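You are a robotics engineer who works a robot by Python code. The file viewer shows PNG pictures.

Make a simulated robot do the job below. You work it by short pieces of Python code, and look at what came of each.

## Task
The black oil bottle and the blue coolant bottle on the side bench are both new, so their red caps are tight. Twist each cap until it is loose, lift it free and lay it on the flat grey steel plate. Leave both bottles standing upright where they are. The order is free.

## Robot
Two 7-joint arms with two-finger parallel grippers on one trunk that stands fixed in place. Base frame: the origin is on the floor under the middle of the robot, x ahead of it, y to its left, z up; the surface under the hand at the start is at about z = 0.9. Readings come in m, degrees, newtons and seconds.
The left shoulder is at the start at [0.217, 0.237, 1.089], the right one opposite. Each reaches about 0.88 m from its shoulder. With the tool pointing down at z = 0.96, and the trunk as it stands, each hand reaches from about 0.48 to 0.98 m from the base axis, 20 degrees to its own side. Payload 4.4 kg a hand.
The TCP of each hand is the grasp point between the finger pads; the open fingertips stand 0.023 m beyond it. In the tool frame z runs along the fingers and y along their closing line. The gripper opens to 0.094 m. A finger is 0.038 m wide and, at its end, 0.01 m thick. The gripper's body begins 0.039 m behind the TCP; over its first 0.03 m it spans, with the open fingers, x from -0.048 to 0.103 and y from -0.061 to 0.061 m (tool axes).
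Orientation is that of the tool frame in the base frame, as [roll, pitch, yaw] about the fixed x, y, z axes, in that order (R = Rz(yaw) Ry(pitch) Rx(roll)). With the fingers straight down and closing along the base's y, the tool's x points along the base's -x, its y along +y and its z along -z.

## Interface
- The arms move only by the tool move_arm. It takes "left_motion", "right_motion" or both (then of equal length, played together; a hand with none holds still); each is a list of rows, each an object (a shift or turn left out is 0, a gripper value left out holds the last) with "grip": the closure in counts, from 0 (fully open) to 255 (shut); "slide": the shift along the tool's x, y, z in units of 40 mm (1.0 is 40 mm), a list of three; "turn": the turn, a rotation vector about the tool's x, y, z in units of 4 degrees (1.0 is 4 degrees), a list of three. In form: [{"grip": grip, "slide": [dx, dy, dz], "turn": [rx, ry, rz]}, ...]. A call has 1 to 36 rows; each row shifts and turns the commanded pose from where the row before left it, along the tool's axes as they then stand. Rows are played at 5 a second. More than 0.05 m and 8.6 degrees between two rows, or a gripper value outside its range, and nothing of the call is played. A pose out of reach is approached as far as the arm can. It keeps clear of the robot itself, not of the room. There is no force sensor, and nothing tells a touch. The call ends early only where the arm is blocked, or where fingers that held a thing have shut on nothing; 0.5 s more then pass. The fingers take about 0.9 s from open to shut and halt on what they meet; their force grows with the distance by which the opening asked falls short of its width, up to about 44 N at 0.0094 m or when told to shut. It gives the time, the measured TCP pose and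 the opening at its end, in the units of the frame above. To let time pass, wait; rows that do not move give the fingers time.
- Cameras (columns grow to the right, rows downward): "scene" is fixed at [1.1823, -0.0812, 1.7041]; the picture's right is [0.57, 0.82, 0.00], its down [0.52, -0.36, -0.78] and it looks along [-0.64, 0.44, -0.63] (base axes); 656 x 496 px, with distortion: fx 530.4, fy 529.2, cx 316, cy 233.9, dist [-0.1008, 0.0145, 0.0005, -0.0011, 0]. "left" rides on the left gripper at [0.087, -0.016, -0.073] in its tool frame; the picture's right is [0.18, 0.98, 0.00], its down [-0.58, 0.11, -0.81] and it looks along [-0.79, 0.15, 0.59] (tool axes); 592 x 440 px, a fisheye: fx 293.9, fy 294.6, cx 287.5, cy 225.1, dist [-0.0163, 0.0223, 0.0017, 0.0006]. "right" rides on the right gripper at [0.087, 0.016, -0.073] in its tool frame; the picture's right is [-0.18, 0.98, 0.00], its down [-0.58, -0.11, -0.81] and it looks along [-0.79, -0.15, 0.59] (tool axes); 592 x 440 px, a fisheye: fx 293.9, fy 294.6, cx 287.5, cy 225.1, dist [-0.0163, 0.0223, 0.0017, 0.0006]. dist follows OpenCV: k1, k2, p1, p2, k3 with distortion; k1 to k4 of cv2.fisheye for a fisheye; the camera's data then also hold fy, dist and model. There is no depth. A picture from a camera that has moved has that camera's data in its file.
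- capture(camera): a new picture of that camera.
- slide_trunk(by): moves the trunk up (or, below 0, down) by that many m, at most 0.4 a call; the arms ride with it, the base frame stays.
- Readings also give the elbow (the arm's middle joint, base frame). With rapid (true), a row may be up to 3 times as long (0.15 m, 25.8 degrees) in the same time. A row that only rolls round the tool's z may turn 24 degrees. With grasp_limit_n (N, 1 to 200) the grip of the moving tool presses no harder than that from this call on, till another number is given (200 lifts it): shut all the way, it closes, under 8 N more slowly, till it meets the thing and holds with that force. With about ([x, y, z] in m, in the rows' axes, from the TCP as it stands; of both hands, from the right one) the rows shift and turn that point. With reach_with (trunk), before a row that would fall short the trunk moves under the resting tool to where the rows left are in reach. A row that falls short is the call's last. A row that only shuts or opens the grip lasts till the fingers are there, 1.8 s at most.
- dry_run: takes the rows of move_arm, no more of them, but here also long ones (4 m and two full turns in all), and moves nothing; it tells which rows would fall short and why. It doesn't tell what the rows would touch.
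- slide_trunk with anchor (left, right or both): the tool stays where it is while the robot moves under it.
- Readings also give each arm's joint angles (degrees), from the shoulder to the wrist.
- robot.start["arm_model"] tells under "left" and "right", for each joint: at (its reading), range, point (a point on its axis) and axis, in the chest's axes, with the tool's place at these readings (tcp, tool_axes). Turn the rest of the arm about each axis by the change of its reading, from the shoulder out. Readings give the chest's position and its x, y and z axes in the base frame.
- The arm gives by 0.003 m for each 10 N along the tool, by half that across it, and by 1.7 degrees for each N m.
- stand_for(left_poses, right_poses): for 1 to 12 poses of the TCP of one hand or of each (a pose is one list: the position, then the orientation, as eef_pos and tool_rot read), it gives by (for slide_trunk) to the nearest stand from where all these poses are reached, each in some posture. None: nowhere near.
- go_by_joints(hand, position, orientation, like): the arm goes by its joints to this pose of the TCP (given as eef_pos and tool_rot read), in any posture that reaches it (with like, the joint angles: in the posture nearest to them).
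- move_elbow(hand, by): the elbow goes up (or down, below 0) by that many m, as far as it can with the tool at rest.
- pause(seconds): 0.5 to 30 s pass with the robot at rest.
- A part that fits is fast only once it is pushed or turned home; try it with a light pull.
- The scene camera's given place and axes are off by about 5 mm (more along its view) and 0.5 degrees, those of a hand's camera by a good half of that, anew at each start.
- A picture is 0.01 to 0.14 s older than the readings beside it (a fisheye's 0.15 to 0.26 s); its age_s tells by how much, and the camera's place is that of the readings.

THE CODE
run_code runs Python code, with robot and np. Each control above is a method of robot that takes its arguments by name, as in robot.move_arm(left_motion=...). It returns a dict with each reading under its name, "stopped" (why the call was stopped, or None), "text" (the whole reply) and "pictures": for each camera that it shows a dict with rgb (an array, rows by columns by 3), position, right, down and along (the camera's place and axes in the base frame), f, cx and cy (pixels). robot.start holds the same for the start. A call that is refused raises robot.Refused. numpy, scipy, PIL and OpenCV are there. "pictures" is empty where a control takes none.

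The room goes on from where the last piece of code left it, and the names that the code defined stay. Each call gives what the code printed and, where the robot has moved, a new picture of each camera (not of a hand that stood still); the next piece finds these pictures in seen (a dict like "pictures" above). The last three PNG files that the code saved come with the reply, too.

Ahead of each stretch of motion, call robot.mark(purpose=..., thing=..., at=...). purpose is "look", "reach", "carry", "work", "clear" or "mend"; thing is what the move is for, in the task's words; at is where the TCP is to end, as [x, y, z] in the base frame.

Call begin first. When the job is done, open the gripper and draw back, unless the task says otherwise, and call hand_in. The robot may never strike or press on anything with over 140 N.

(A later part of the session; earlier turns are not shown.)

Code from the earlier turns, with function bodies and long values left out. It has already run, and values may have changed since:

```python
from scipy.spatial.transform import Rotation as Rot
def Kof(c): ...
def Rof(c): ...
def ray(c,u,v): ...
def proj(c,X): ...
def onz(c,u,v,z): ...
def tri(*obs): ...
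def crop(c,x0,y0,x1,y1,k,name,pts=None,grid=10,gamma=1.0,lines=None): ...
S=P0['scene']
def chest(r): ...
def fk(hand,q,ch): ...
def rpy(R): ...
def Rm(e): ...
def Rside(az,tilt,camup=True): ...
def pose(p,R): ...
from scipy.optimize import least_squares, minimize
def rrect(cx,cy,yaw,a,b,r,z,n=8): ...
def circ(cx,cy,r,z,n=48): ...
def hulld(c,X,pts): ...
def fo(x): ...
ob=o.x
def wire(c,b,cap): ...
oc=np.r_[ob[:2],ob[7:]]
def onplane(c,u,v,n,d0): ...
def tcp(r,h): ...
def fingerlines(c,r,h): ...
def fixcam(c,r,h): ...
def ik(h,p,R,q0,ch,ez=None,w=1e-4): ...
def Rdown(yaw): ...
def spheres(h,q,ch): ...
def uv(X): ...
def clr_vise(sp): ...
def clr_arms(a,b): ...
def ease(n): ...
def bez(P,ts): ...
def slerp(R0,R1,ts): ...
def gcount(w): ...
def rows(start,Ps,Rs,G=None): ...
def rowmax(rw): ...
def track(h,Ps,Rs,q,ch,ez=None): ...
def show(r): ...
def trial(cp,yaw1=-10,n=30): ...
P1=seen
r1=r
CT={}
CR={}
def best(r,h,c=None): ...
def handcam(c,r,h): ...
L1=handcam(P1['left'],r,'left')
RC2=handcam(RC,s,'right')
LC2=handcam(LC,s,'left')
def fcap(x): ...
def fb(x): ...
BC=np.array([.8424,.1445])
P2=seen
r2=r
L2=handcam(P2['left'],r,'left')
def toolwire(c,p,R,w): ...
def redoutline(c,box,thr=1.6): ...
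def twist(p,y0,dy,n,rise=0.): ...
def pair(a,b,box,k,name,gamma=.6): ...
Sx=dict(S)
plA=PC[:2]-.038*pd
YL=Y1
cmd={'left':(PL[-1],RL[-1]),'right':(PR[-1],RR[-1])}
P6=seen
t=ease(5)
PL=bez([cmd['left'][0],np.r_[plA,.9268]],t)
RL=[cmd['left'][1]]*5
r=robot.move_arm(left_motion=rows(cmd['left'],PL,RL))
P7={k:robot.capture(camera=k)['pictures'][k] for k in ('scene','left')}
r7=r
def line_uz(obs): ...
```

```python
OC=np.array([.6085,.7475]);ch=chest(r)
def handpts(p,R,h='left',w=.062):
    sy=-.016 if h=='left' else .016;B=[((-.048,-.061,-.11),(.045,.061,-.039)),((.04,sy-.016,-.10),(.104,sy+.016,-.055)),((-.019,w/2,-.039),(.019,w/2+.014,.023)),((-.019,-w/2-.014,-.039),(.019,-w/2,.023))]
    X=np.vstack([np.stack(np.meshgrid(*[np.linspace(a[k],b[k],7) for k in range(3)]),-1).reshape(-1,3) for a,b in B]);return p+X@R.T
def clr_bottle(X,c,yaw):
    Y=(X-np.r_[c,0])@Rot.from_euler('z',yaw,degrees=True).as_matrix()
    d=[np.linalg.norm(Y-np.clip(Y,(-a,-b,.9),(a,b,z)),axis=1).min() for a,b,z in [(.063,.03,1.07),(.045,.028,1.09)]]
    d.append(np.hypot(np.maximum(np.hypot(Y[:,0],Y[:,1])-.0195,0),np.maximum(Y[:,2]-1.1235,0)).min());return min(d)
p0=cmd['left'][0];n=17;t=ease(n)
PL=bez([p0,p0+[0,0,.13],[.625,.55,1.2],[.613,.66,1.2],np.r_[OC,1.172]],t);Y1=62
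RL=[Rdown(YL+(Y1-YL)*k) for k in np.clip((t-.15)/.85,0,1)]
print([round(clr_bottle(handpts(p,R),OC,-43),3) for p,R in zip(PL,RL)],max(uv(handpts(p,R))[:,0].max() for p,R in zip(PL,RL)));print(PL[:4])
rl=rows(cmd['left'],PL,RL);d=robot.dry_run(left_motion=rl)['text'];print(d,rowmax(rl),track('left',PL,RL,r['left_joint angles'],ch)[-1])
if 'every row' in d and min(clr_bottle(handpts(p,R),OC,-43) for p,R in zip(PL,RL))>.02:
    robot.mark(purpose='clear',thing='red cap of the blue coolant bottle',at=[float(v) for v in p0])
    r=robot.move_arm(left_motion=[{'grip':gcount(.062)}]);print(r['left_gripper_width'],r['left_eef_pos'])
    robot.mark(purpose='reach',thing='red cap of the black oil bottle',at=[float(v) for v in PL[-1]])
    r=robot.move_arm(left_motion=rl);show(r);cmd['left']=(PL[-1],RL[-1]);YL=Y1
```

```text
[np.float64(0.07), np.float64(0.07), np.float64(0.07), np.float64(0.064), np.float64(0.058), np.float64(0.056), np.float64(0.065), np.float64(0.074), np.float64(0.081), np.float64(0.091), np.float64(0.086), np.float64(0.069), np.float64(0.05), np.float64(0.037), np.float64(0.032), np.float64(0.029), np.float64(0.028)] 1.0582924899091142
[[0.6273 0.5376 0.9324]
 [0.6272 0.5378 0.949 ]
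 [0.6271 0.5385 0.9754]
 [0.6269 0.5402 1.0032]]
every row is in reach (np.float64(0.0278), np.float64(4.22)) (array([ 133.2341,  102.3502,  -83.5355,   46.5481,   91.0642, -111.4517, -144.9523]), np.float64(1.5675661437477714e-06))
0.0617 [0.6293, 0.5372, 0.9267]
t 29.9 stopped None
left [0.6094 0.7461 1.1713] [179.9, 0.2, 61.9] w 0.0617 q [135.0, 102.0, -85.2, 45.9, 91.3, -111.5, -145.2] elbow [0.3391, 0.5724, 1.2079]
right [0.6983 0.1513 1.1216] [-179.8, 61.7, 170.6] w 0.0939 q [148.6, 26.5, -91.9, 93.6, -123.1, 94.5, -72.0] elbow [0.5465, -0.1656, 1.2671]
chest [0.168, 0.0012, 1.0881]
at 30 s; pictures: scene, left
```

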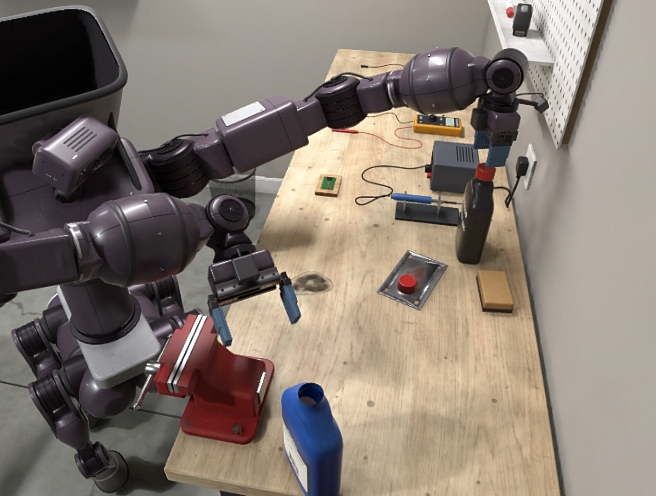

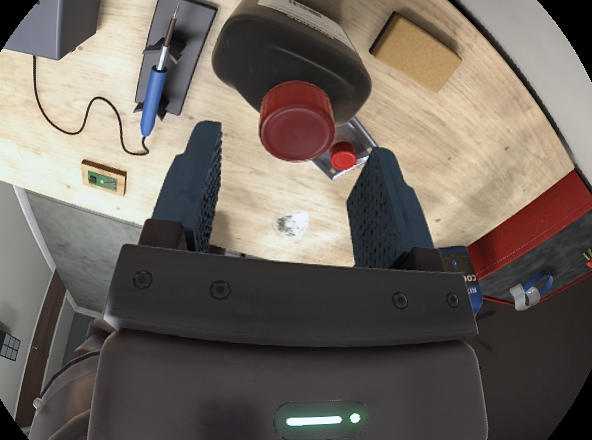

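```python
P8=seen;r8=r;L8=handcam(P8['left'],r,'left');pb,Rb=best(r,'left',P8['left']);print(pb,cmd['left'][0])
def capX(x,y,rad=.0193,z0=1.101,z1=1.1233): return np.vstack([circ(x,y,rad,z0),circ(x,y,rad,z1-.0015),circ(x,y,rad-.0015,z1)])
pts=redoutline(L8,(250,70,338,170),1.45)
o=least_squares(lambda x:hulld(L8,capX(*x),pts),OC,x_scale=.001,loss='soft_l1');print(o.x,np.abs(o.fun).mean(),np.abs(o.fun).max());OCf=o.x
o=least_squares(lambda x:hulld(L8,capX(x[0],x[1],.0193,1.101+x[2],1.1233+x[2]),pts),np.r_[OC,0],x_scale=.001,loss='soft_l1');print(o.x,np.abs(o.fun).mean())
ob2=ob.copy();ob2[:2]=OCf
crop(L8,200,0,385,185,5,'a.png',pts=pts,lines=wire(L8,ob2,np.r_[OCf,.0193,1.101,1.1233]),gamma=.7,grid=0)
crop(P8['scene'],450,30,590,200,6,'b.png',gamma=.8,grid=0)
```

```text
[0.6091 0.7475 1.1725] [0.6085 0.7475 1.172 ]
[0.6112 0.7451] 1.6756344648582515 23.513765655823136
[0.6121 0.7468 0.0038] 1.3472641186678431
at 30 s; pictures: a.png, b.png
```

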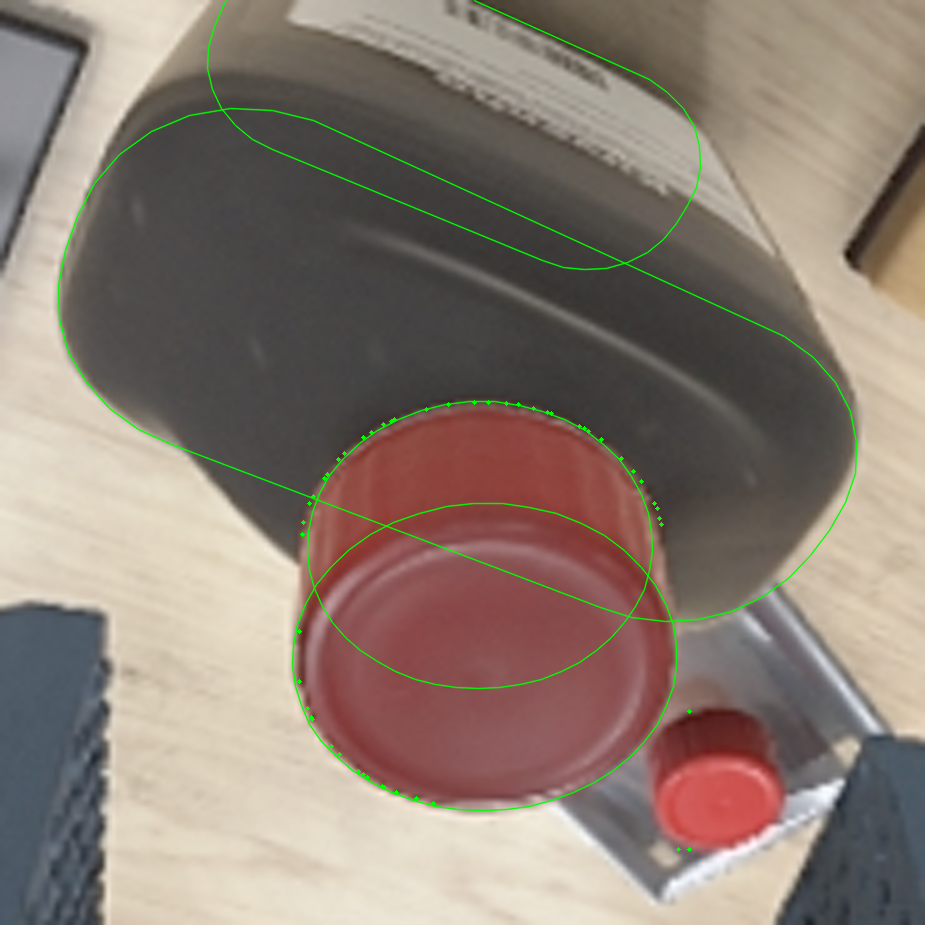

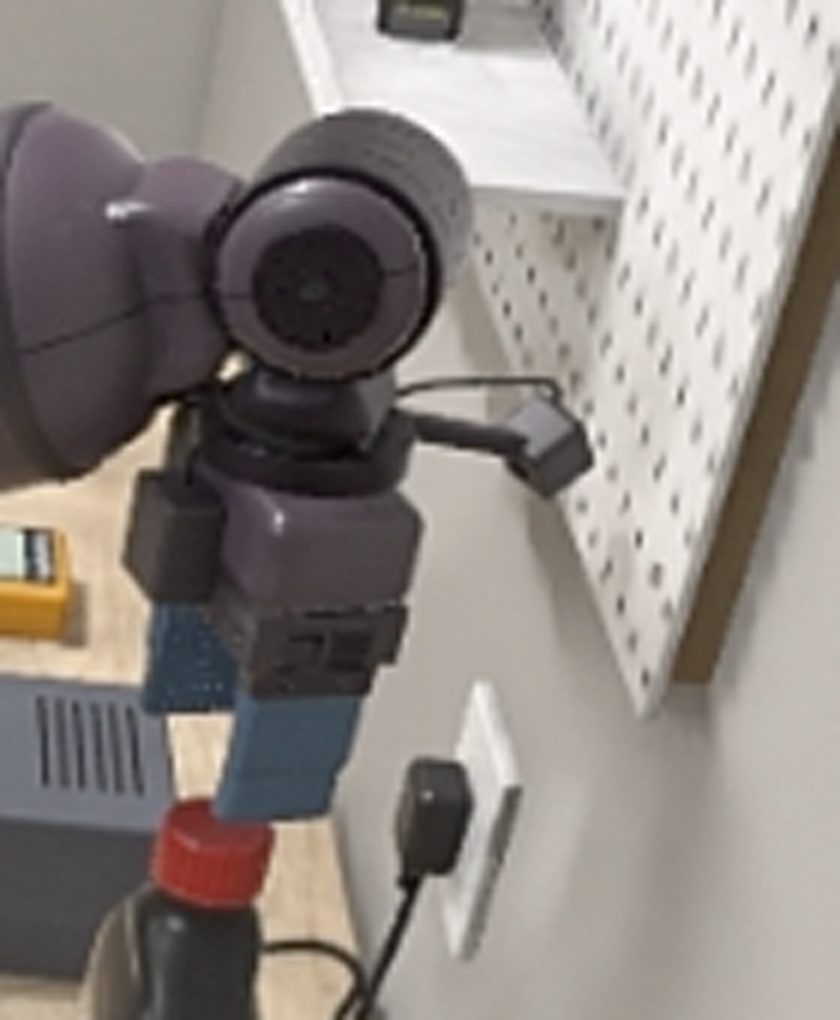

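```python
def cambox(x):
    M=CR['left'];c0=CT['left'];return np.array([c0+M@[a*x[0],b*x[1],-d] for a in(-1,1) for b in(-1,1) for d in(x[2],x[3])])
obsb=[(best(r1,'left',P1['left']),[(378.5,382.7),(362.7,396.4),(369.6,364.7),(351.4,391.6),(344,375.5)]),
      (best(r2,'left',P2['left']),[(362.8,417.5),(346.5,428.3),(355,399.5),(338,421),(331.5,404.5)]),
      (best(r8,'left',P8['left']),[(548.6,106),(540.5,112.6),(546,100),(534,107)])]
def f(x): return np.concatenate([hulld(Sx,p+(cambox(x)+x[4:7])@R.T,pts_) for (p,R),pts_ in obsb]+[x[4:7]/.003])
o=least_squares(f,[.013,.013,0,.025,0,0,0],x_scale=.001);print(o.x,o.fun.round(1));CB=cambox(o.x)+o.x[4:7];print(CB,np.hypot(CB[:,0],CB[:,1]))
OC=np.array([.611,.7455])
for y in (-30,-20,-10,0,10,20,30,40,50,62,70,80,90):
    X=uv(np.r_[OC,1.126]+CB@Rdown(y).T);i=X[:,0].argmax();print(y,X[i])
```

```text
[0.0113 0.0109 0.0069 0.028  0.0005 0.0006 0.0005] [ 0.9  0.6  0.9 -1.2 -0.2 -0.7  0.4 -1.1 -0.5  1.9 -0.9 -0.7 -0.4  0.1  0.2  0.2  0.2]
[[ 0.0944 -0.0302 -0.0666]
 [ 0.111  -0.0333 -0.0791]
 [ 0.0816 -0.0278 -0.0843]
 [ 0.0983 -0.0309 -0.0967]
 [ 0.0985 -0.0079 -0.0666]
 [ 0.1152 -0.011  -0.0791]
 [ 0.0858 -0.0056 -0.0843]
 [ 0.1024 -0.0087 -0.0967]] [0.0991 0.1159 0.0862 0.103  0.0988 0.1157 0.0859 0.1028]
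-30 [ 1.0201 -0.0035  1.2051]
-20 [1.0363 0.0086 1.2051]
-10 [1.0501 0.0233 1.2051]
0 [1.0612 0.0401 1.2051]
10 [1.0692 0.0587 1.2051]
20 [1.0739 0.0784 1.2051]
30 [1.075  0.0985 1.2051]
40 [1.0749 0.096  1.2051]
50 [1.0729 0.1161 1.2051]
62 [1.0661 0.1393 1.2051]
70 [1.0589 0.1538 1.2051]
80 [1.0472 0.1702 1.2051]
90 [1.0328 0.1843 1.2051]
at 30 s; pictures: none, as the robot has not moved
```

```python
cmd['left']=(np.array([.6089,.7475,1.1723]),cmd['left'][1]);OC=np.array([.611,.7453])
t=ease(6);PL=bez([cmd['left'][0],np.r_[OC,1.1263]],t);RL=[cmd['left'][1]]*6
robot.mark(purpose='reach',thing='red cap of the black oil bottle',at=[float(v) for v in PL[-1]])
r=robot.move_arm(left_motion=rows(cmd['left'],PL,RL));show(r);cmd['left']=(PL[-1],RL[-1])
P9={k:robot.capture(camera=k)['pictures'][k] for k in ('scene','left')};r9=r
L9=handcam(P9['left'],r,'left');pb,Rb=best(r,'left',P9['left']);print(pb,cmd['left'][0])
crop(L9,190,95,400,250,6,'a.png',lines=wire(L9,ob2,np.r_[pb[:2],.0193,pb[2]-.025,pb[2]-.003])[2:],gamma=.6)
L3=handcam(P7['left'],r7,'left');p7=best(r7,'left',P7['left'])[0]
crop(L3,190,95,400,250,6,'b.png',lines=wire(L3,ob2,np.r_[p7[:2],.0193,p7[2]-.025,p7[2]-.003])[2:],gamma=.5)
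```

```text
t 31.4 stopped None
left [0.6109 0.7449 1.126 ] [180.0, 0.1, 62.0] w 0.0617 q [128.3, 105.4, -86.8, 53.2, 97.5, -104.9, -141.7] elbow [0.3189, 0.582, 1.1948]
right [0.6985 0.1512 1.1214] [-179.8, 61.7, 170.6] w 0.0939 q [148.6, 26.5, -91.9, 93.6, -123.1, 94.5, -72.0] elbow [0.5494, -0.1626, 1.2638]
chest [0.1681, 0.0011, 1.088]
[0.6109 0.7452 1.1267] [0.611  0.7453 1.1263]
at 31 s; pictures: scene, left, a.png, b.png
```

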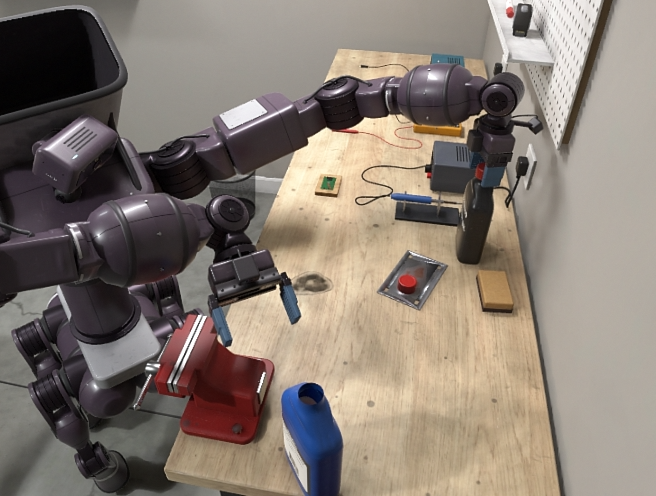

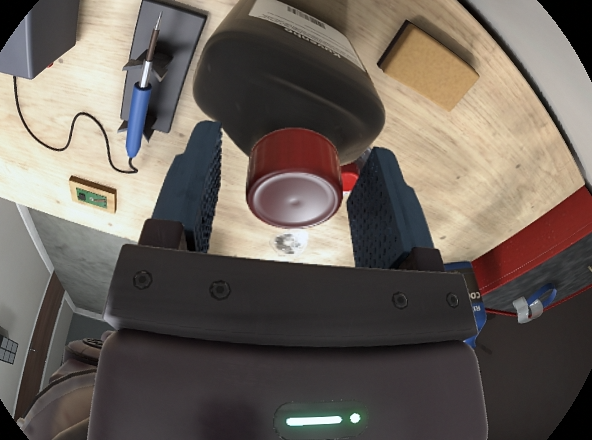

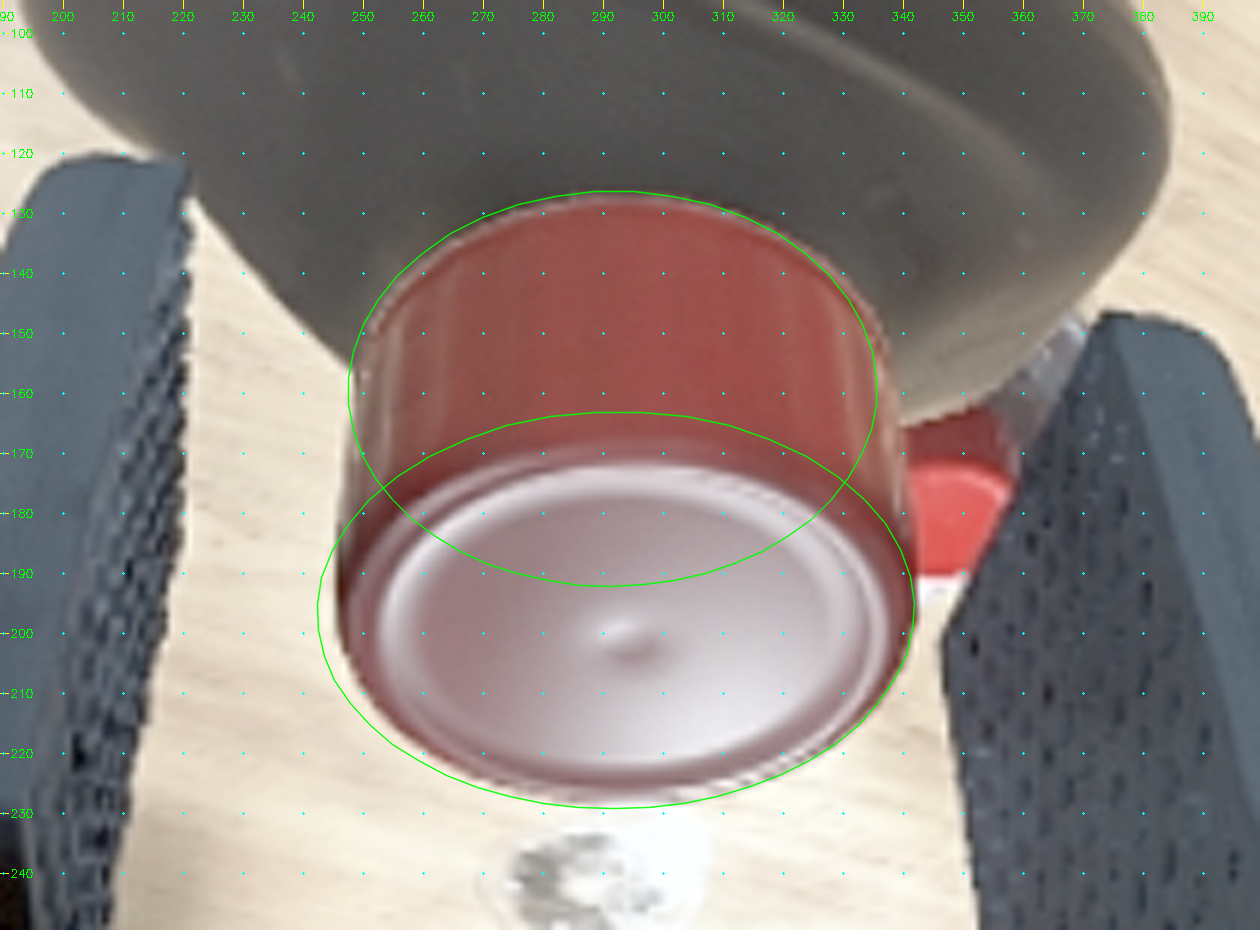

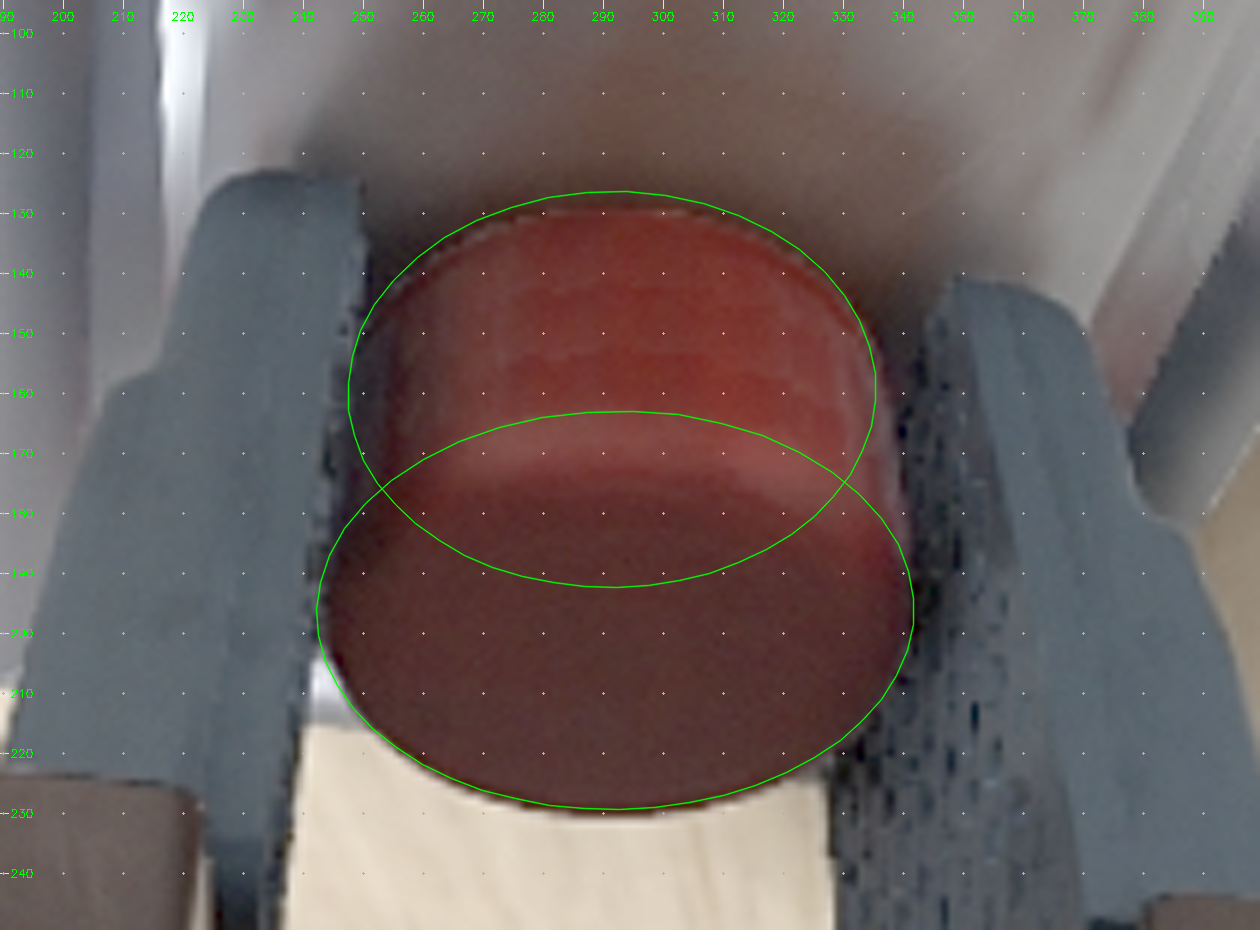

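```python
pC=cmd['left'][0]+cmd['left'][1]@[.0003,.0004,.0003]
robot.mark(purpose='work',thing='red cap of the black oil bottle',at=[float(v) for v in pC])
rl=rows(cmd['left'],[pC],[Rdown(YL)],[gcount(.046)])+[{'grip':255}]
Pp=[pC-[0,0,z] for z in (.003,.0065,.009)]
PL,RL=twist(Pp[-1],YL,14,4,0.)
rl+=rows((pC,Rdown(YL)),Pp+list(PL),[Rdown(YL)]*3+RL)
r=robot.move_arm(left_motion=rl);show(r);YL+=14;cmd['left']=(PL[-1],RL[-1]);print(YL,cmd['left'][0])
P10={k:robot.capture(camera=k)['pictures'][k] for k in ('scene','left')};r10=r
L10=handcam(P10['left'],r,'left');print(best(r,'left',P10['left'])[0])
pair(P9['scene'],P10['scene'],(440,140,520,280),5,'a.png',gamma=.5)
crop(L9,170,0,420,240,3,'b.png',lines=wire(L9,ob2,oc)[:2],gamma=.6,grid=0);crop(L10,170,0,420,240,3,'c.png',lines=wire(L10,ob2,oc)[:2],gamma=.6,grid=0)
```

```text
t 34.3 stopped None
left [0.6093 0.7432 1.1252] [-180.0, 0.1, 75.2] w 0.0382 q [127.0, 105.5, -85.7, 53.4, 97.7, -104.8, -128.3] elbow [0.3194, 0.5829, 1.1949]
right [0.6977 0.1485 1.121 ] [-180.0, 61.8, 170.4] w 0.0939 q [148.5, 26.5, -91.9, 93.5, -123.1, 94.4, -72.0] elbow [0.5494, -0.1626, 1.2638]
chest [0.1666, -0.0017, 1.0889]
76 [0.6115 0.7454 1.117 ]
[0.6091 0.7428 1.1265]
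at 34 s; pictures: scene, left, a.png, b.png, c.png
```

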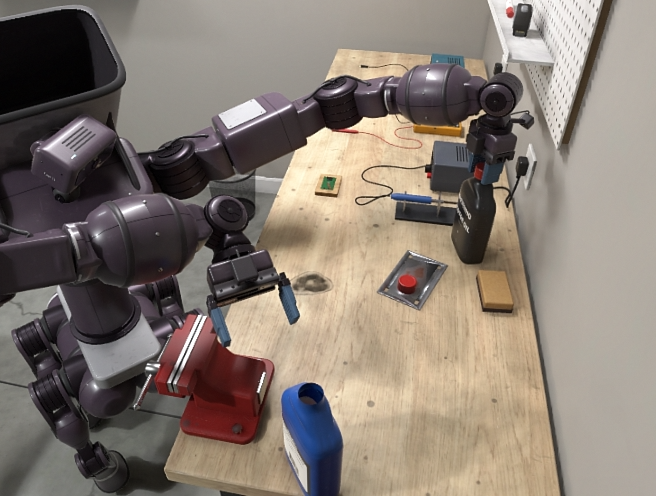

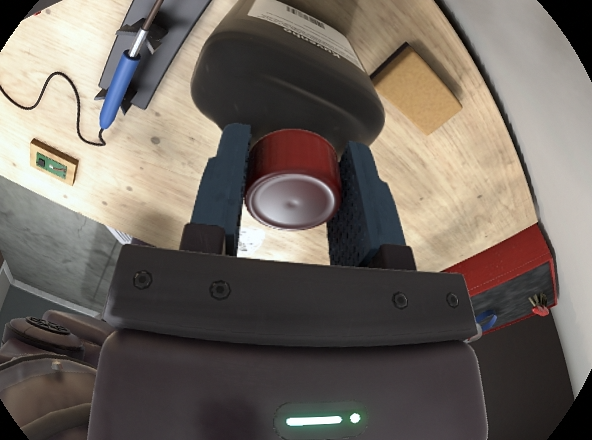

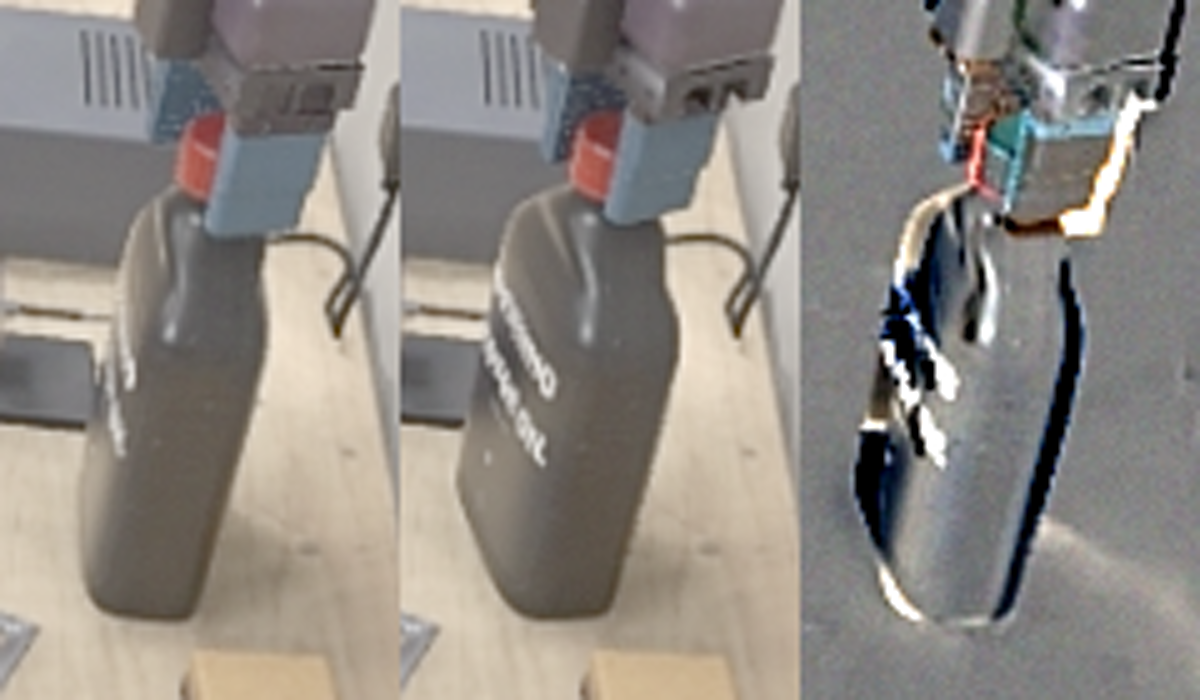

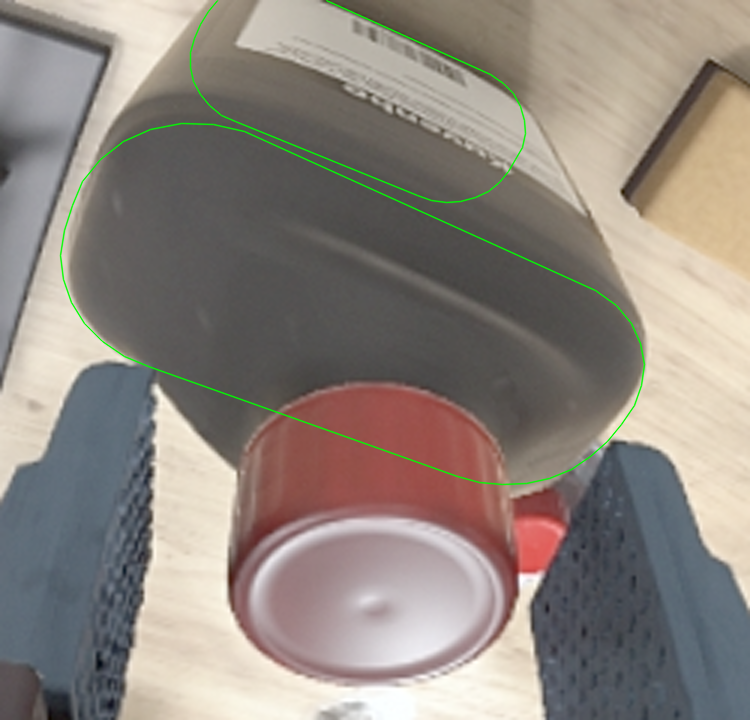

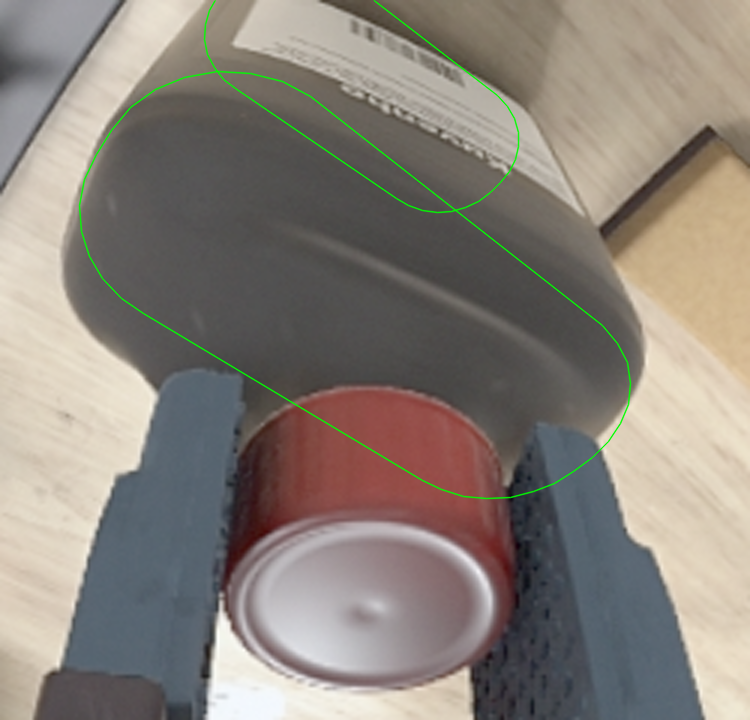

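```python
ch=chest(r9);OY0=-42.8;OC0=np.array([.6113,.7453])
W=np.array([.72,.385]);Y1=-13;azO=Y1-104.8+180;dO=np.array([np.cos(np.radians(azO)),np.sin(np.radians(azO))])
p0=cmd['left'][0]
up=np.array([np.r_[p0[:2],z] for z in (1.123,1.131,1.141)])
n=25;t=ease(n);k=np.arange(1,n+1)/n;t=.2*k*(2-k)+.8*t
way=[up[-1],np.r_[p0[:2],1.205],[.605,.715,1.19],[.63,.6,1.17],[.71,.43,1.19],np.r_[W,1.195],np.r_[W,1.136]]
PL=np.vstack([up,bez(way,t),[np.r_[W,z] for z in (1.131,1.1275,1.1255)]]);N=len(PL)
ky=np.r_[np.zeros(8),ease(18),np.ones(N-26)];YS=YL+(Y1-YL)*ky;RL=[Rdown(y) for y in YS]
RH2=Rside(azO,28,False);pH2=np.r_[W-dO*.039,1.030];pPre2=pH2+np.r_[-dO*.06,.04]
tR=np.r_[np.zeros(N-20),ease(20)]
PR=bez([cmd['right'][0],pPre2+np.r_[-dO*.05,.035],pPre2],tR);RR=slerp(cmd['right'][1],RH2,tR)
QL=track('left',PL,RL,r['left_joint angles'],ch);QR=track('right',PR,RR,r['right_joint angles'],ch)
for i in range(N):
    a,b=spheres('left',QL[i][0],ch),spheres('right',QR[i][0],ch)
    print(i,PL[i].round(3),round(YS[i]),QL[i][0].round(0),QR[i][0].round(0),clr_arms(a,b)[0],round(clr_vise(b),3),'camu',uv(PL[i]+CB@RL[i].T)[:,0].max().round(3),'R-oil',round(clr_bottle(handpts(PR[i],RR[i],'right',.094)-[0,0,PL[i][2]-1.126],PL[i][:2],YS[i]-104.8),3),'R-blue',round(clr_bottle(handpts(PR[i],RR[i],'right',.094),BC,-9.5),3))
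q,e=ik('right',pH2,RH2,QR[-1][0],ch);b=spheres('right',q,ch);print(q,e,clr_vise(b),min(clr_arms(spheres('left',np.r_[QL[-1][0][:6],a],ch),b) for a in range(-170,171,20)))
rl=rows(cmd['left'],PL,RL);rr=rows(cmd['right'],PR,RR);print(rowmax(rl),rowmax(rr),robot.dry_run(left_motion=rl,right_motion=rr)['text'])
```

```text
0 [0.611 0.745 1.123] 76 [ 127.  106.  -86.   54.   98. -104. -127.] [ 148.   27.  -92.   94. -123.   94.  -72.] 0.247 0.044 camu 1.052 R-oil 0.467 R-blue 0.07
1 [0.611 0.745 1.131] 76 [ 128.  105.  -85.   53.   97. -106. -128.] [ 148.   27.  -92.   94. -123.   94.  -72.] 0.246 0.044 camu 1.052 R-oil 0.466 R-blue 0.07
2 [0.611 0.745 1.141] 76 [ 129.  104.  -84.   51.   95. -107. -128.] [ 148.   27.  -92.   94. -123.   94.  -72.] 0.244 0.044 camu 1.052 R-oil 0.465 R-blue 0.07
3 [0.611 0.745 1.15 ] 76 [ 130.  104.  -84.   50.   94. -109. -129.] [ 148.   27.  -92.   94. -123.   94.  -72.] 0.243 0.044 camu 1.052 R-oil 0.464 R-blue 0.07
4 [0.611 0.742 1.164] 76 [ 132.  103.  -83.   49.   92. -111. -129.] [ 148.   27.  -92.   94. -123.   94.  -72.] 0.241 0.044 camu 1.05 R-oil 0.46 R-blue 0.07
5 [0.612 0.73  1.178] 76 [ 134.  103.  -82.   51.   92. -113. -127.] [ 148.   27.  -92.   94. -123.   94.  -72.] 0.241 0.044 camu 1.042 R-oil 0.447 R-blue 0.07
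6 [0.615 0.709 1.184] 76 [ 134.  104.  -81.   56.   93. -114. -123.] [ 148.   27.  -92.   94. -123.   94.  -72.] 0.243 0.044 camu 1.029 R-oil 0.427 R-blue 0.07
7 [0.619 0.688 1.185] 76 [ 134.  105.  -81.   60.   94. -114. -118.] [ 148.   27.  -92.   94. -123.   94.  -72.] 0.244 0.044 camu 1.018 R-oil 0.407 R-blue 0.07
8 [0.624 0.668 1.185] 75 [ 134.  105.  -81.   64.   96. -114. -116.] [ 148.   27.  -92.   94. -123.   94.  -72.] 0.245 0.044 camu 1.008 R-oil 0.387 R-blue 0.07
9 [0.63  0.648 1.185] 71 [ 134.  105.  -81.   67.   97. -113. -115.] [ 148.   27.  -92.   94. -123.   94.  -72.] 0.245 0.044 camu 1.002 R-oil 0.366 R-blue 0.07
10 [0.635 0.628 1.185] 66 [ 134.  104.  -81.   70.   98. -113. -117.] [ 148.   27.  -92.   94. -123.   94.  -72.] 0.244 0.044 camu 0.997 R-oil 0.343 R-blue 0.07
11 [0.641 0.609 1.184] 60 [ 134.  104.  -80.   73.  100. -113. -120.] [ 148.   27.  -92.   94. -124.   94.  -72.] 0.242 0.044 camu 0.992 R-oil 0.321 R-blue 0.071
12 [0.647 0.59  1.184] 54 [ 134.  103.  -80.   75.  101. -113. -122.] [ 148.   27.  -92.   95. -124.   92.  -73.] 0.238 0.043 camu 0.987 R-oil 0.299 R-blue 0.076
13 [0.653 0.571 1.184] 49 [ 135.  102.  -80.   77.  101. -112. -125.] [ 148.   27.  -91.   96. -125.   90.  -74.] 0.233 0.043 camu 0.98 R-oil 0.275 R-blue 0.074
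14 [0.66  0.553 1.184] 43 [ 135.  101.  -80.   78.  102. -112. -128.] [ 148.   27.  -91.   96. -127.   87.  -76.] 0.228 0.043 camu 0.973 R-oil 0.25 R-blue 0.073
15 [0.666 0.535 1.183] 37 [ 135.  100.  -79.   80.  103. -112. -131.] [ 148.   27.  -91.   97. -128.   84.  -77.] 0.224 0.043 camu 0.965 R-oil 0.224 R-blue 0.071
16 [0.672 0.517 1.183] 32 [ 135.   99.  -79.   81.  104. -111. -134.] [ 147.   28.  -91.   98. -129.   81.  -79.] 0.203 0.043 camu 0.957 R-oil 0.197 R-blue 0.07
17 [0.678 0.5   1.183] 26 [ 135.   97.  -79.   82.  104. -111. -138.] [ 147.   28.  -90.   98. -130.   78.  -81.] 0.179 0.043 camu 0.949 R-oil 0.17 R-blue 0.071
18 [0.685 0.483 1.182] 20 [ 135.   96.  -79.   83.  105. -111. -141.] [ 146.   28.  -90.   99. -131.   74.  -83.] 0.156 0.043 camu 0.94 R-oil 0.144 R-blue 0.071
19 [0.691 0.466 1.182] 14 [ 134.   94.  -78.   83.  105. -110. -145.] [ 146.   28.  -90.   99. -132.   71.  -85.] 0.136 0.043 camu 0.931 R-oil 0.119 R-blue 0.071
20 [0.697 0.449 1.181] 9 [ 134.   93.  -78.   84.  106. -110. -148.] [ 145.   28.  -90.   99. -132.   67.  -87.] 0.118 0.042 camu 0.92 R-oil 0.096 R-blue 0.07
21 [0.703 0.433 1.179] 3 [ 134.   91.  -78.   84.  106. -109. -152.] [ 145.   28.  -89.   98. -133.   64.  -89.] 0.103 0.041 camu 0.908 R-oil 0.074 R-blue 0.07
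22 [0.709 0.417 1.176] -3 [ 134.   90.  -78.   84.  106. -109. -156.] [ 144.   28.  -89.   98. -134.   60.  -91.] 0.09 0.041 camu 0.896 R-oil 0.056 R-blue 0.071
23 [0.714 0.402 1.17 ] -8 [ 133.   89.  -77.   85.  106. -108. -160.] [ 143.   28.  -89.   97. -134.   56.  -94.] 0.08 0.04 camu 0.883 R-oil 0.04 R-blue 0.073
24 [0.718 0.391 1.16 ] -12 [ 133.   88.  -78.   86.  106. -107. -162.] [ 143.   28.  -89.   96. -134.   52.  -96.] 0.07 0.039 camu 0.873 R-oil 0.029 R-blue 0.077
25 [0.72  0.386 1.147] -13 [ 131.   88.  -78.   87.  106. -105. -162.] [ 142.   27.  -89.   95. -133.   47. -100.] 0.064 0.039 camu 0.869 R-oil 0.024 R-blue 0.083
26 [0.72  0.385 1.139] -13 [ 131.   88.  -78.   88.  106. -104. -162.] [ 141.   27.  -90.   93. -132.   43. -103.] 0.061 0.039 camu 0.868 R-oil 0.022 R-blue 0.089
27 [0.72  0.385 1.136] -13 [ 130.   88.  -78.   88.  106. -104. -162.] [ 141.   26.  -90.   92. -130.   38. -107.] 0.058 0.04 camu 0.868 R-oil 0.019 R-blue 0.092
28 [0.72  0.385 1.131] -13 [ 130.   88.  -78.   89.  106. -103. -162.] [ 141.   26.  -91.   90. -128.   33. -111.] 0.05 0.043 camu 0.868 R-oil 0.019 R-blue 0.092
29 [0.72  0.385 1.128] -13 [ 130.   88.  -78.   89.  106. -103. -162.] [ 141.   25.  -92.   88. -126.   29. -114.] 0.045 0.045 camu 0.868 R-oil 0.019 R-blue 0.091
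30 [0.72  0.385 1.126] -13 [ 130.   88.  -78.   89.  106. -102. -162.] [ 141.   25.  -93.   88. -125.   28. -115.] 0.043 0.046 camu 0.868 R-oil 0.019 R-blue 0.09
[ 138.9483   15.0018  -95.5178   72.2527 -120.5644   22.8591 -121.107 ] 1.3505623644239767e-06 0.03958524992021786 (np.float64(0.02), (16, 10))
(np.float64(0.0214), np.float64(5.74)) (np.float64(0.0094), np.float64(4.1)) every row is in reach
at 34 s; pictures: scene
```

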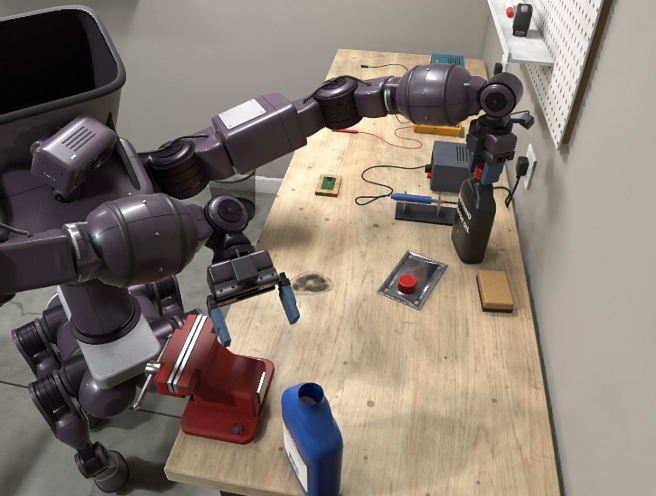

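```python
robot.mark(purpose='carry',thing='black oil bottle, to where the right hand can hold it',at=[float(v) for v in PL[-1]])
r=robot.move_arm(left_motion=rl,right_motion=rr);show(r);YL=Y1
cmd={'left':(PL[-1],RL[-1]),'right':(PR[-1],RR[-1])};print(cmd['left'][0],cmd['right'][0])
P11={k:robot.capture(camera=k)['pictures'][k] for k in ('scene','left','right')};r11=r
L11=handcam(P11['left'],r,'left');R11=handcam(P11['right'],r,'right');pb=best(r,'left',P11['left'])[0];print(pb,best(r,'right',P11['right'])[0])
ob3=ob2.copy();ob3[:2]=pb[:2];ob3[2]=azO;oc3=np.r_[pb[:2],.0193,1.101,1.1233]
crop(L11,170,0,420,240,3,'b.png',lines=wire(L11,ob3,oc3),gamma=.6,grid=0);crop(R11,170,0,420,270,3,'c.png',lines=wire(R11,ob3,oc3),gamma=.6,grid=0)
```

```text
t 41.1 stopped None
left [0.7196 0.3837 1.1263] [-180.0, 0.1, -13.0] w 0.0382 q [129.5, 88.3, -78.8, 89.1, 106.0, -102.3, -161.6] elbow [0.415, 0.5316, 1.2053]
right [0.6729 0.2976 1.0716] [-179.7, 62.1, -117.5] w 0.0939 q [140.7, 25.1, -92.3, 87.8, -125.4, 28.6, -115.2] elbow [0.5681, -0.1652, 1.2186]
chest [0.1671, -0.0003, 1.0892]
[0.72   0.385  1.1255] [0.6738 0.2974 1.07  ]
[0.7192 0.3842 1.1263] [0.6727 0.2976 1.0709]
at 41 s; pictures: scene, right, left, b.png, c.png
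```

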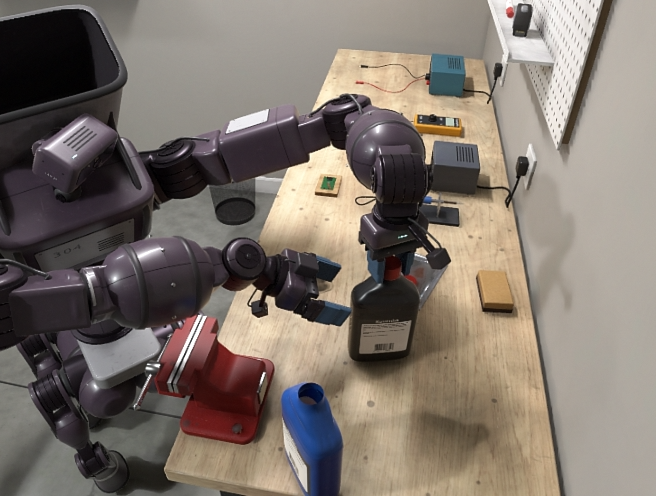

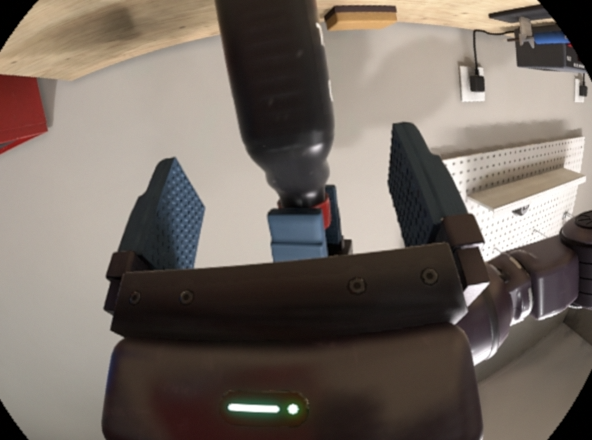

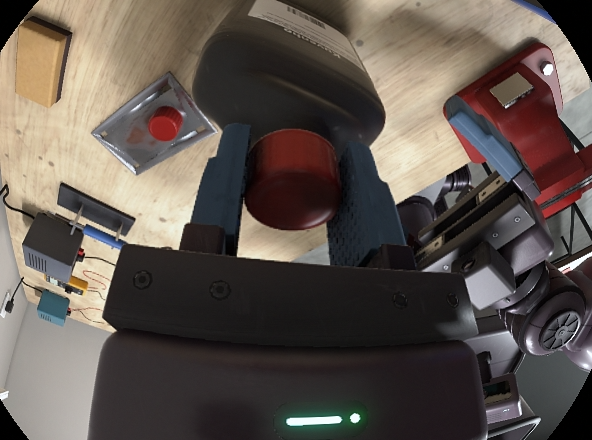

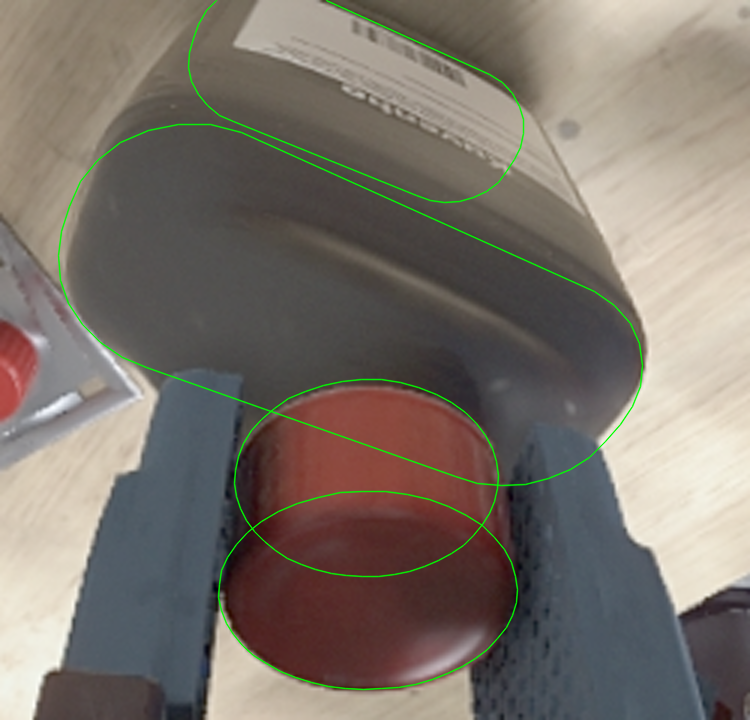

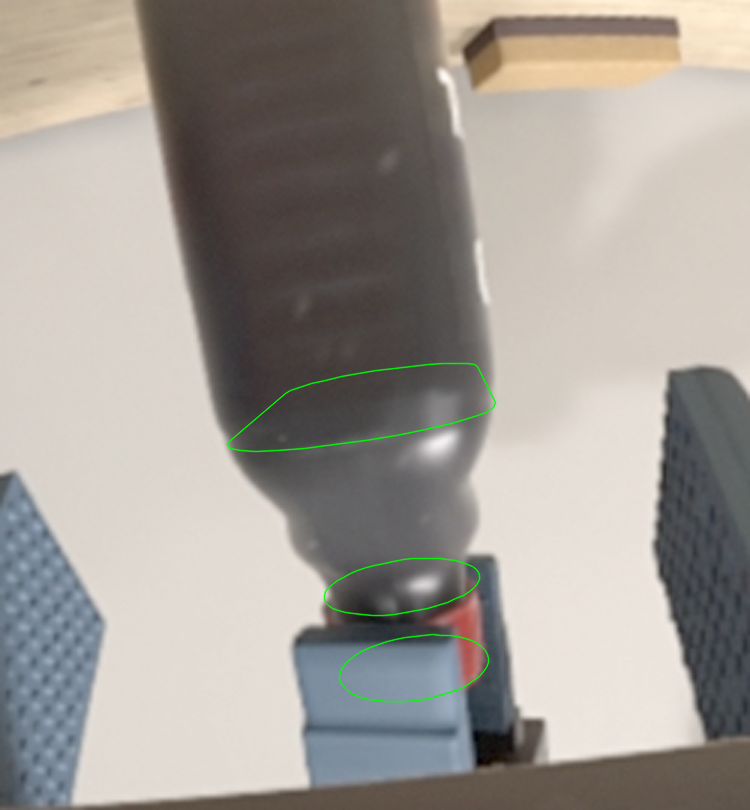

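```python
t=ease(6);PR=bez([cmd['right'][0],pH2+[0,-.0004,0]],t);RR=[RH2]*6
robot.mark(purpose='reach',thing='body of the black oil bottle',at=[float(v) for v in PR[-1]])
r=robot.move_arm(right_motion=rows(cmd['right'],PR,RR,[None]*4+[gcount(.08)]*2)+[{'grip':255}]);show(r);cmd['right']=(PR[-1],RR[-1])
PL,RL=twist(cmd['left'][0],YL,327,24,0.)
rl=[{'turn':[0.,0.,x['turn'][2]]} for x in rows(cmd['left'],PL,RL)]
d=robot.dry_run(left_motion=rl)['text'];print(d,rowmax(rl))
if 'every row' in d and .05<r['right_gripper_width']<.061 and r['stopped'] is None:
    robot.mark(purpose='work',thing='red cap of the black oil bottle',at=[float(v) for v in PL[-1]])
    r=robot.move_arm(left_motion=rl);show(r);YL+=327;cmd['left']=(PL[-1],RL[-1])
    P12={k:robot.capture(camera=k)['pictures'][k] for k in ('scene','left')};r12=r;print(YL,best(r,'left',P12['left'])[0])
    if r['stopped'] is None and r['right_gripper_width']<.061:
        r=robot.move_arm(left_motion=[{'slide':[0,0,-.11]},{'slide':[0,0,-.11]}]);show(r);cmd['left']=(cmd['left'][0]+[0,0,.0088],cmd['left'][1])
        P13={k:robot.capture(camera=k)['pictures'][k] for k in ('scene','left')};print(cmd['left'][0],best(r,'left',P13['left'])[0])
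        pair(P12['scene'],P13['scene'],(340,235,435,370),5,'a.png');pair(P12['left'],P13['left'],(170,0,420,250),2,'b.png')
```

```text
t 44.0 stopped None
left [0.7192 0.3837 1.1262] [-179.9, 0.2, -13.1] w 0.0382 q [129.5, 88.3, -78.8, 89.1, 105.9, -102.5, -161.7] elbow [0.415, 0.5316, 1.2053]
right [0.7023 0.35   1.0302] [-180.0, 62.0, -117.7] w 0.0566 q [138.5, 14.9, -95.0, 72.3, -121.1, 23.3, -121.0] elbow [0.5597, -0.1097, 1.1823]
chest [0.1671, -0.0006, 1.0892]
every row is in reach (np.float64(0.0), np.float64(15.48))
t 49.1 stopped None
left [0.7175 0.3848 1.1288] [-179.6, 0.1, -46.0] w 0.0382 q [143.9, 88.4, -97.9, 89.0, 110.1, -97.1, 163.6] elbow [0.4096, 0.5268, 1.239]
right [0.7019 0.3502 1.03  ] [-179.9, 62.2, -117.8] w 0.0565 q [138.3, 14.9, -94.9, 72.3, -121.5, 23.3, -120.8] elbow [0.5606, -0.1093, 1.1837]
chest [0.1666, -0.0008, 1.0893]
314 [0.7181 0.3851 1.1296]
t 49.9 stopped None
left [0.7179 0.3836 1.1367] [-179.8, 0.2, -46.2] w 0.0382 q [144.4, 88.3, -97.3, 88.5, 110.3, -98.1, 163.4] elbow [0.4075, 0.5247, 1.2396]
right [0.7018 0.3504 1.03  ] [-179.7, 62.2, -117.7] w 0.0565 q [138.3, 14.9, -94.8, 72.4, -121.8, 23.5, -120.6] elbow [0.5606, -0.1093, 1.1837]
chest [0.1671, -0.0005, 1.089]
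[0.72   0.385  1.1343] [0.7185 0.3846 1.1374]
at 50 s; pictures: scene, right, left, a.png, b.png
```

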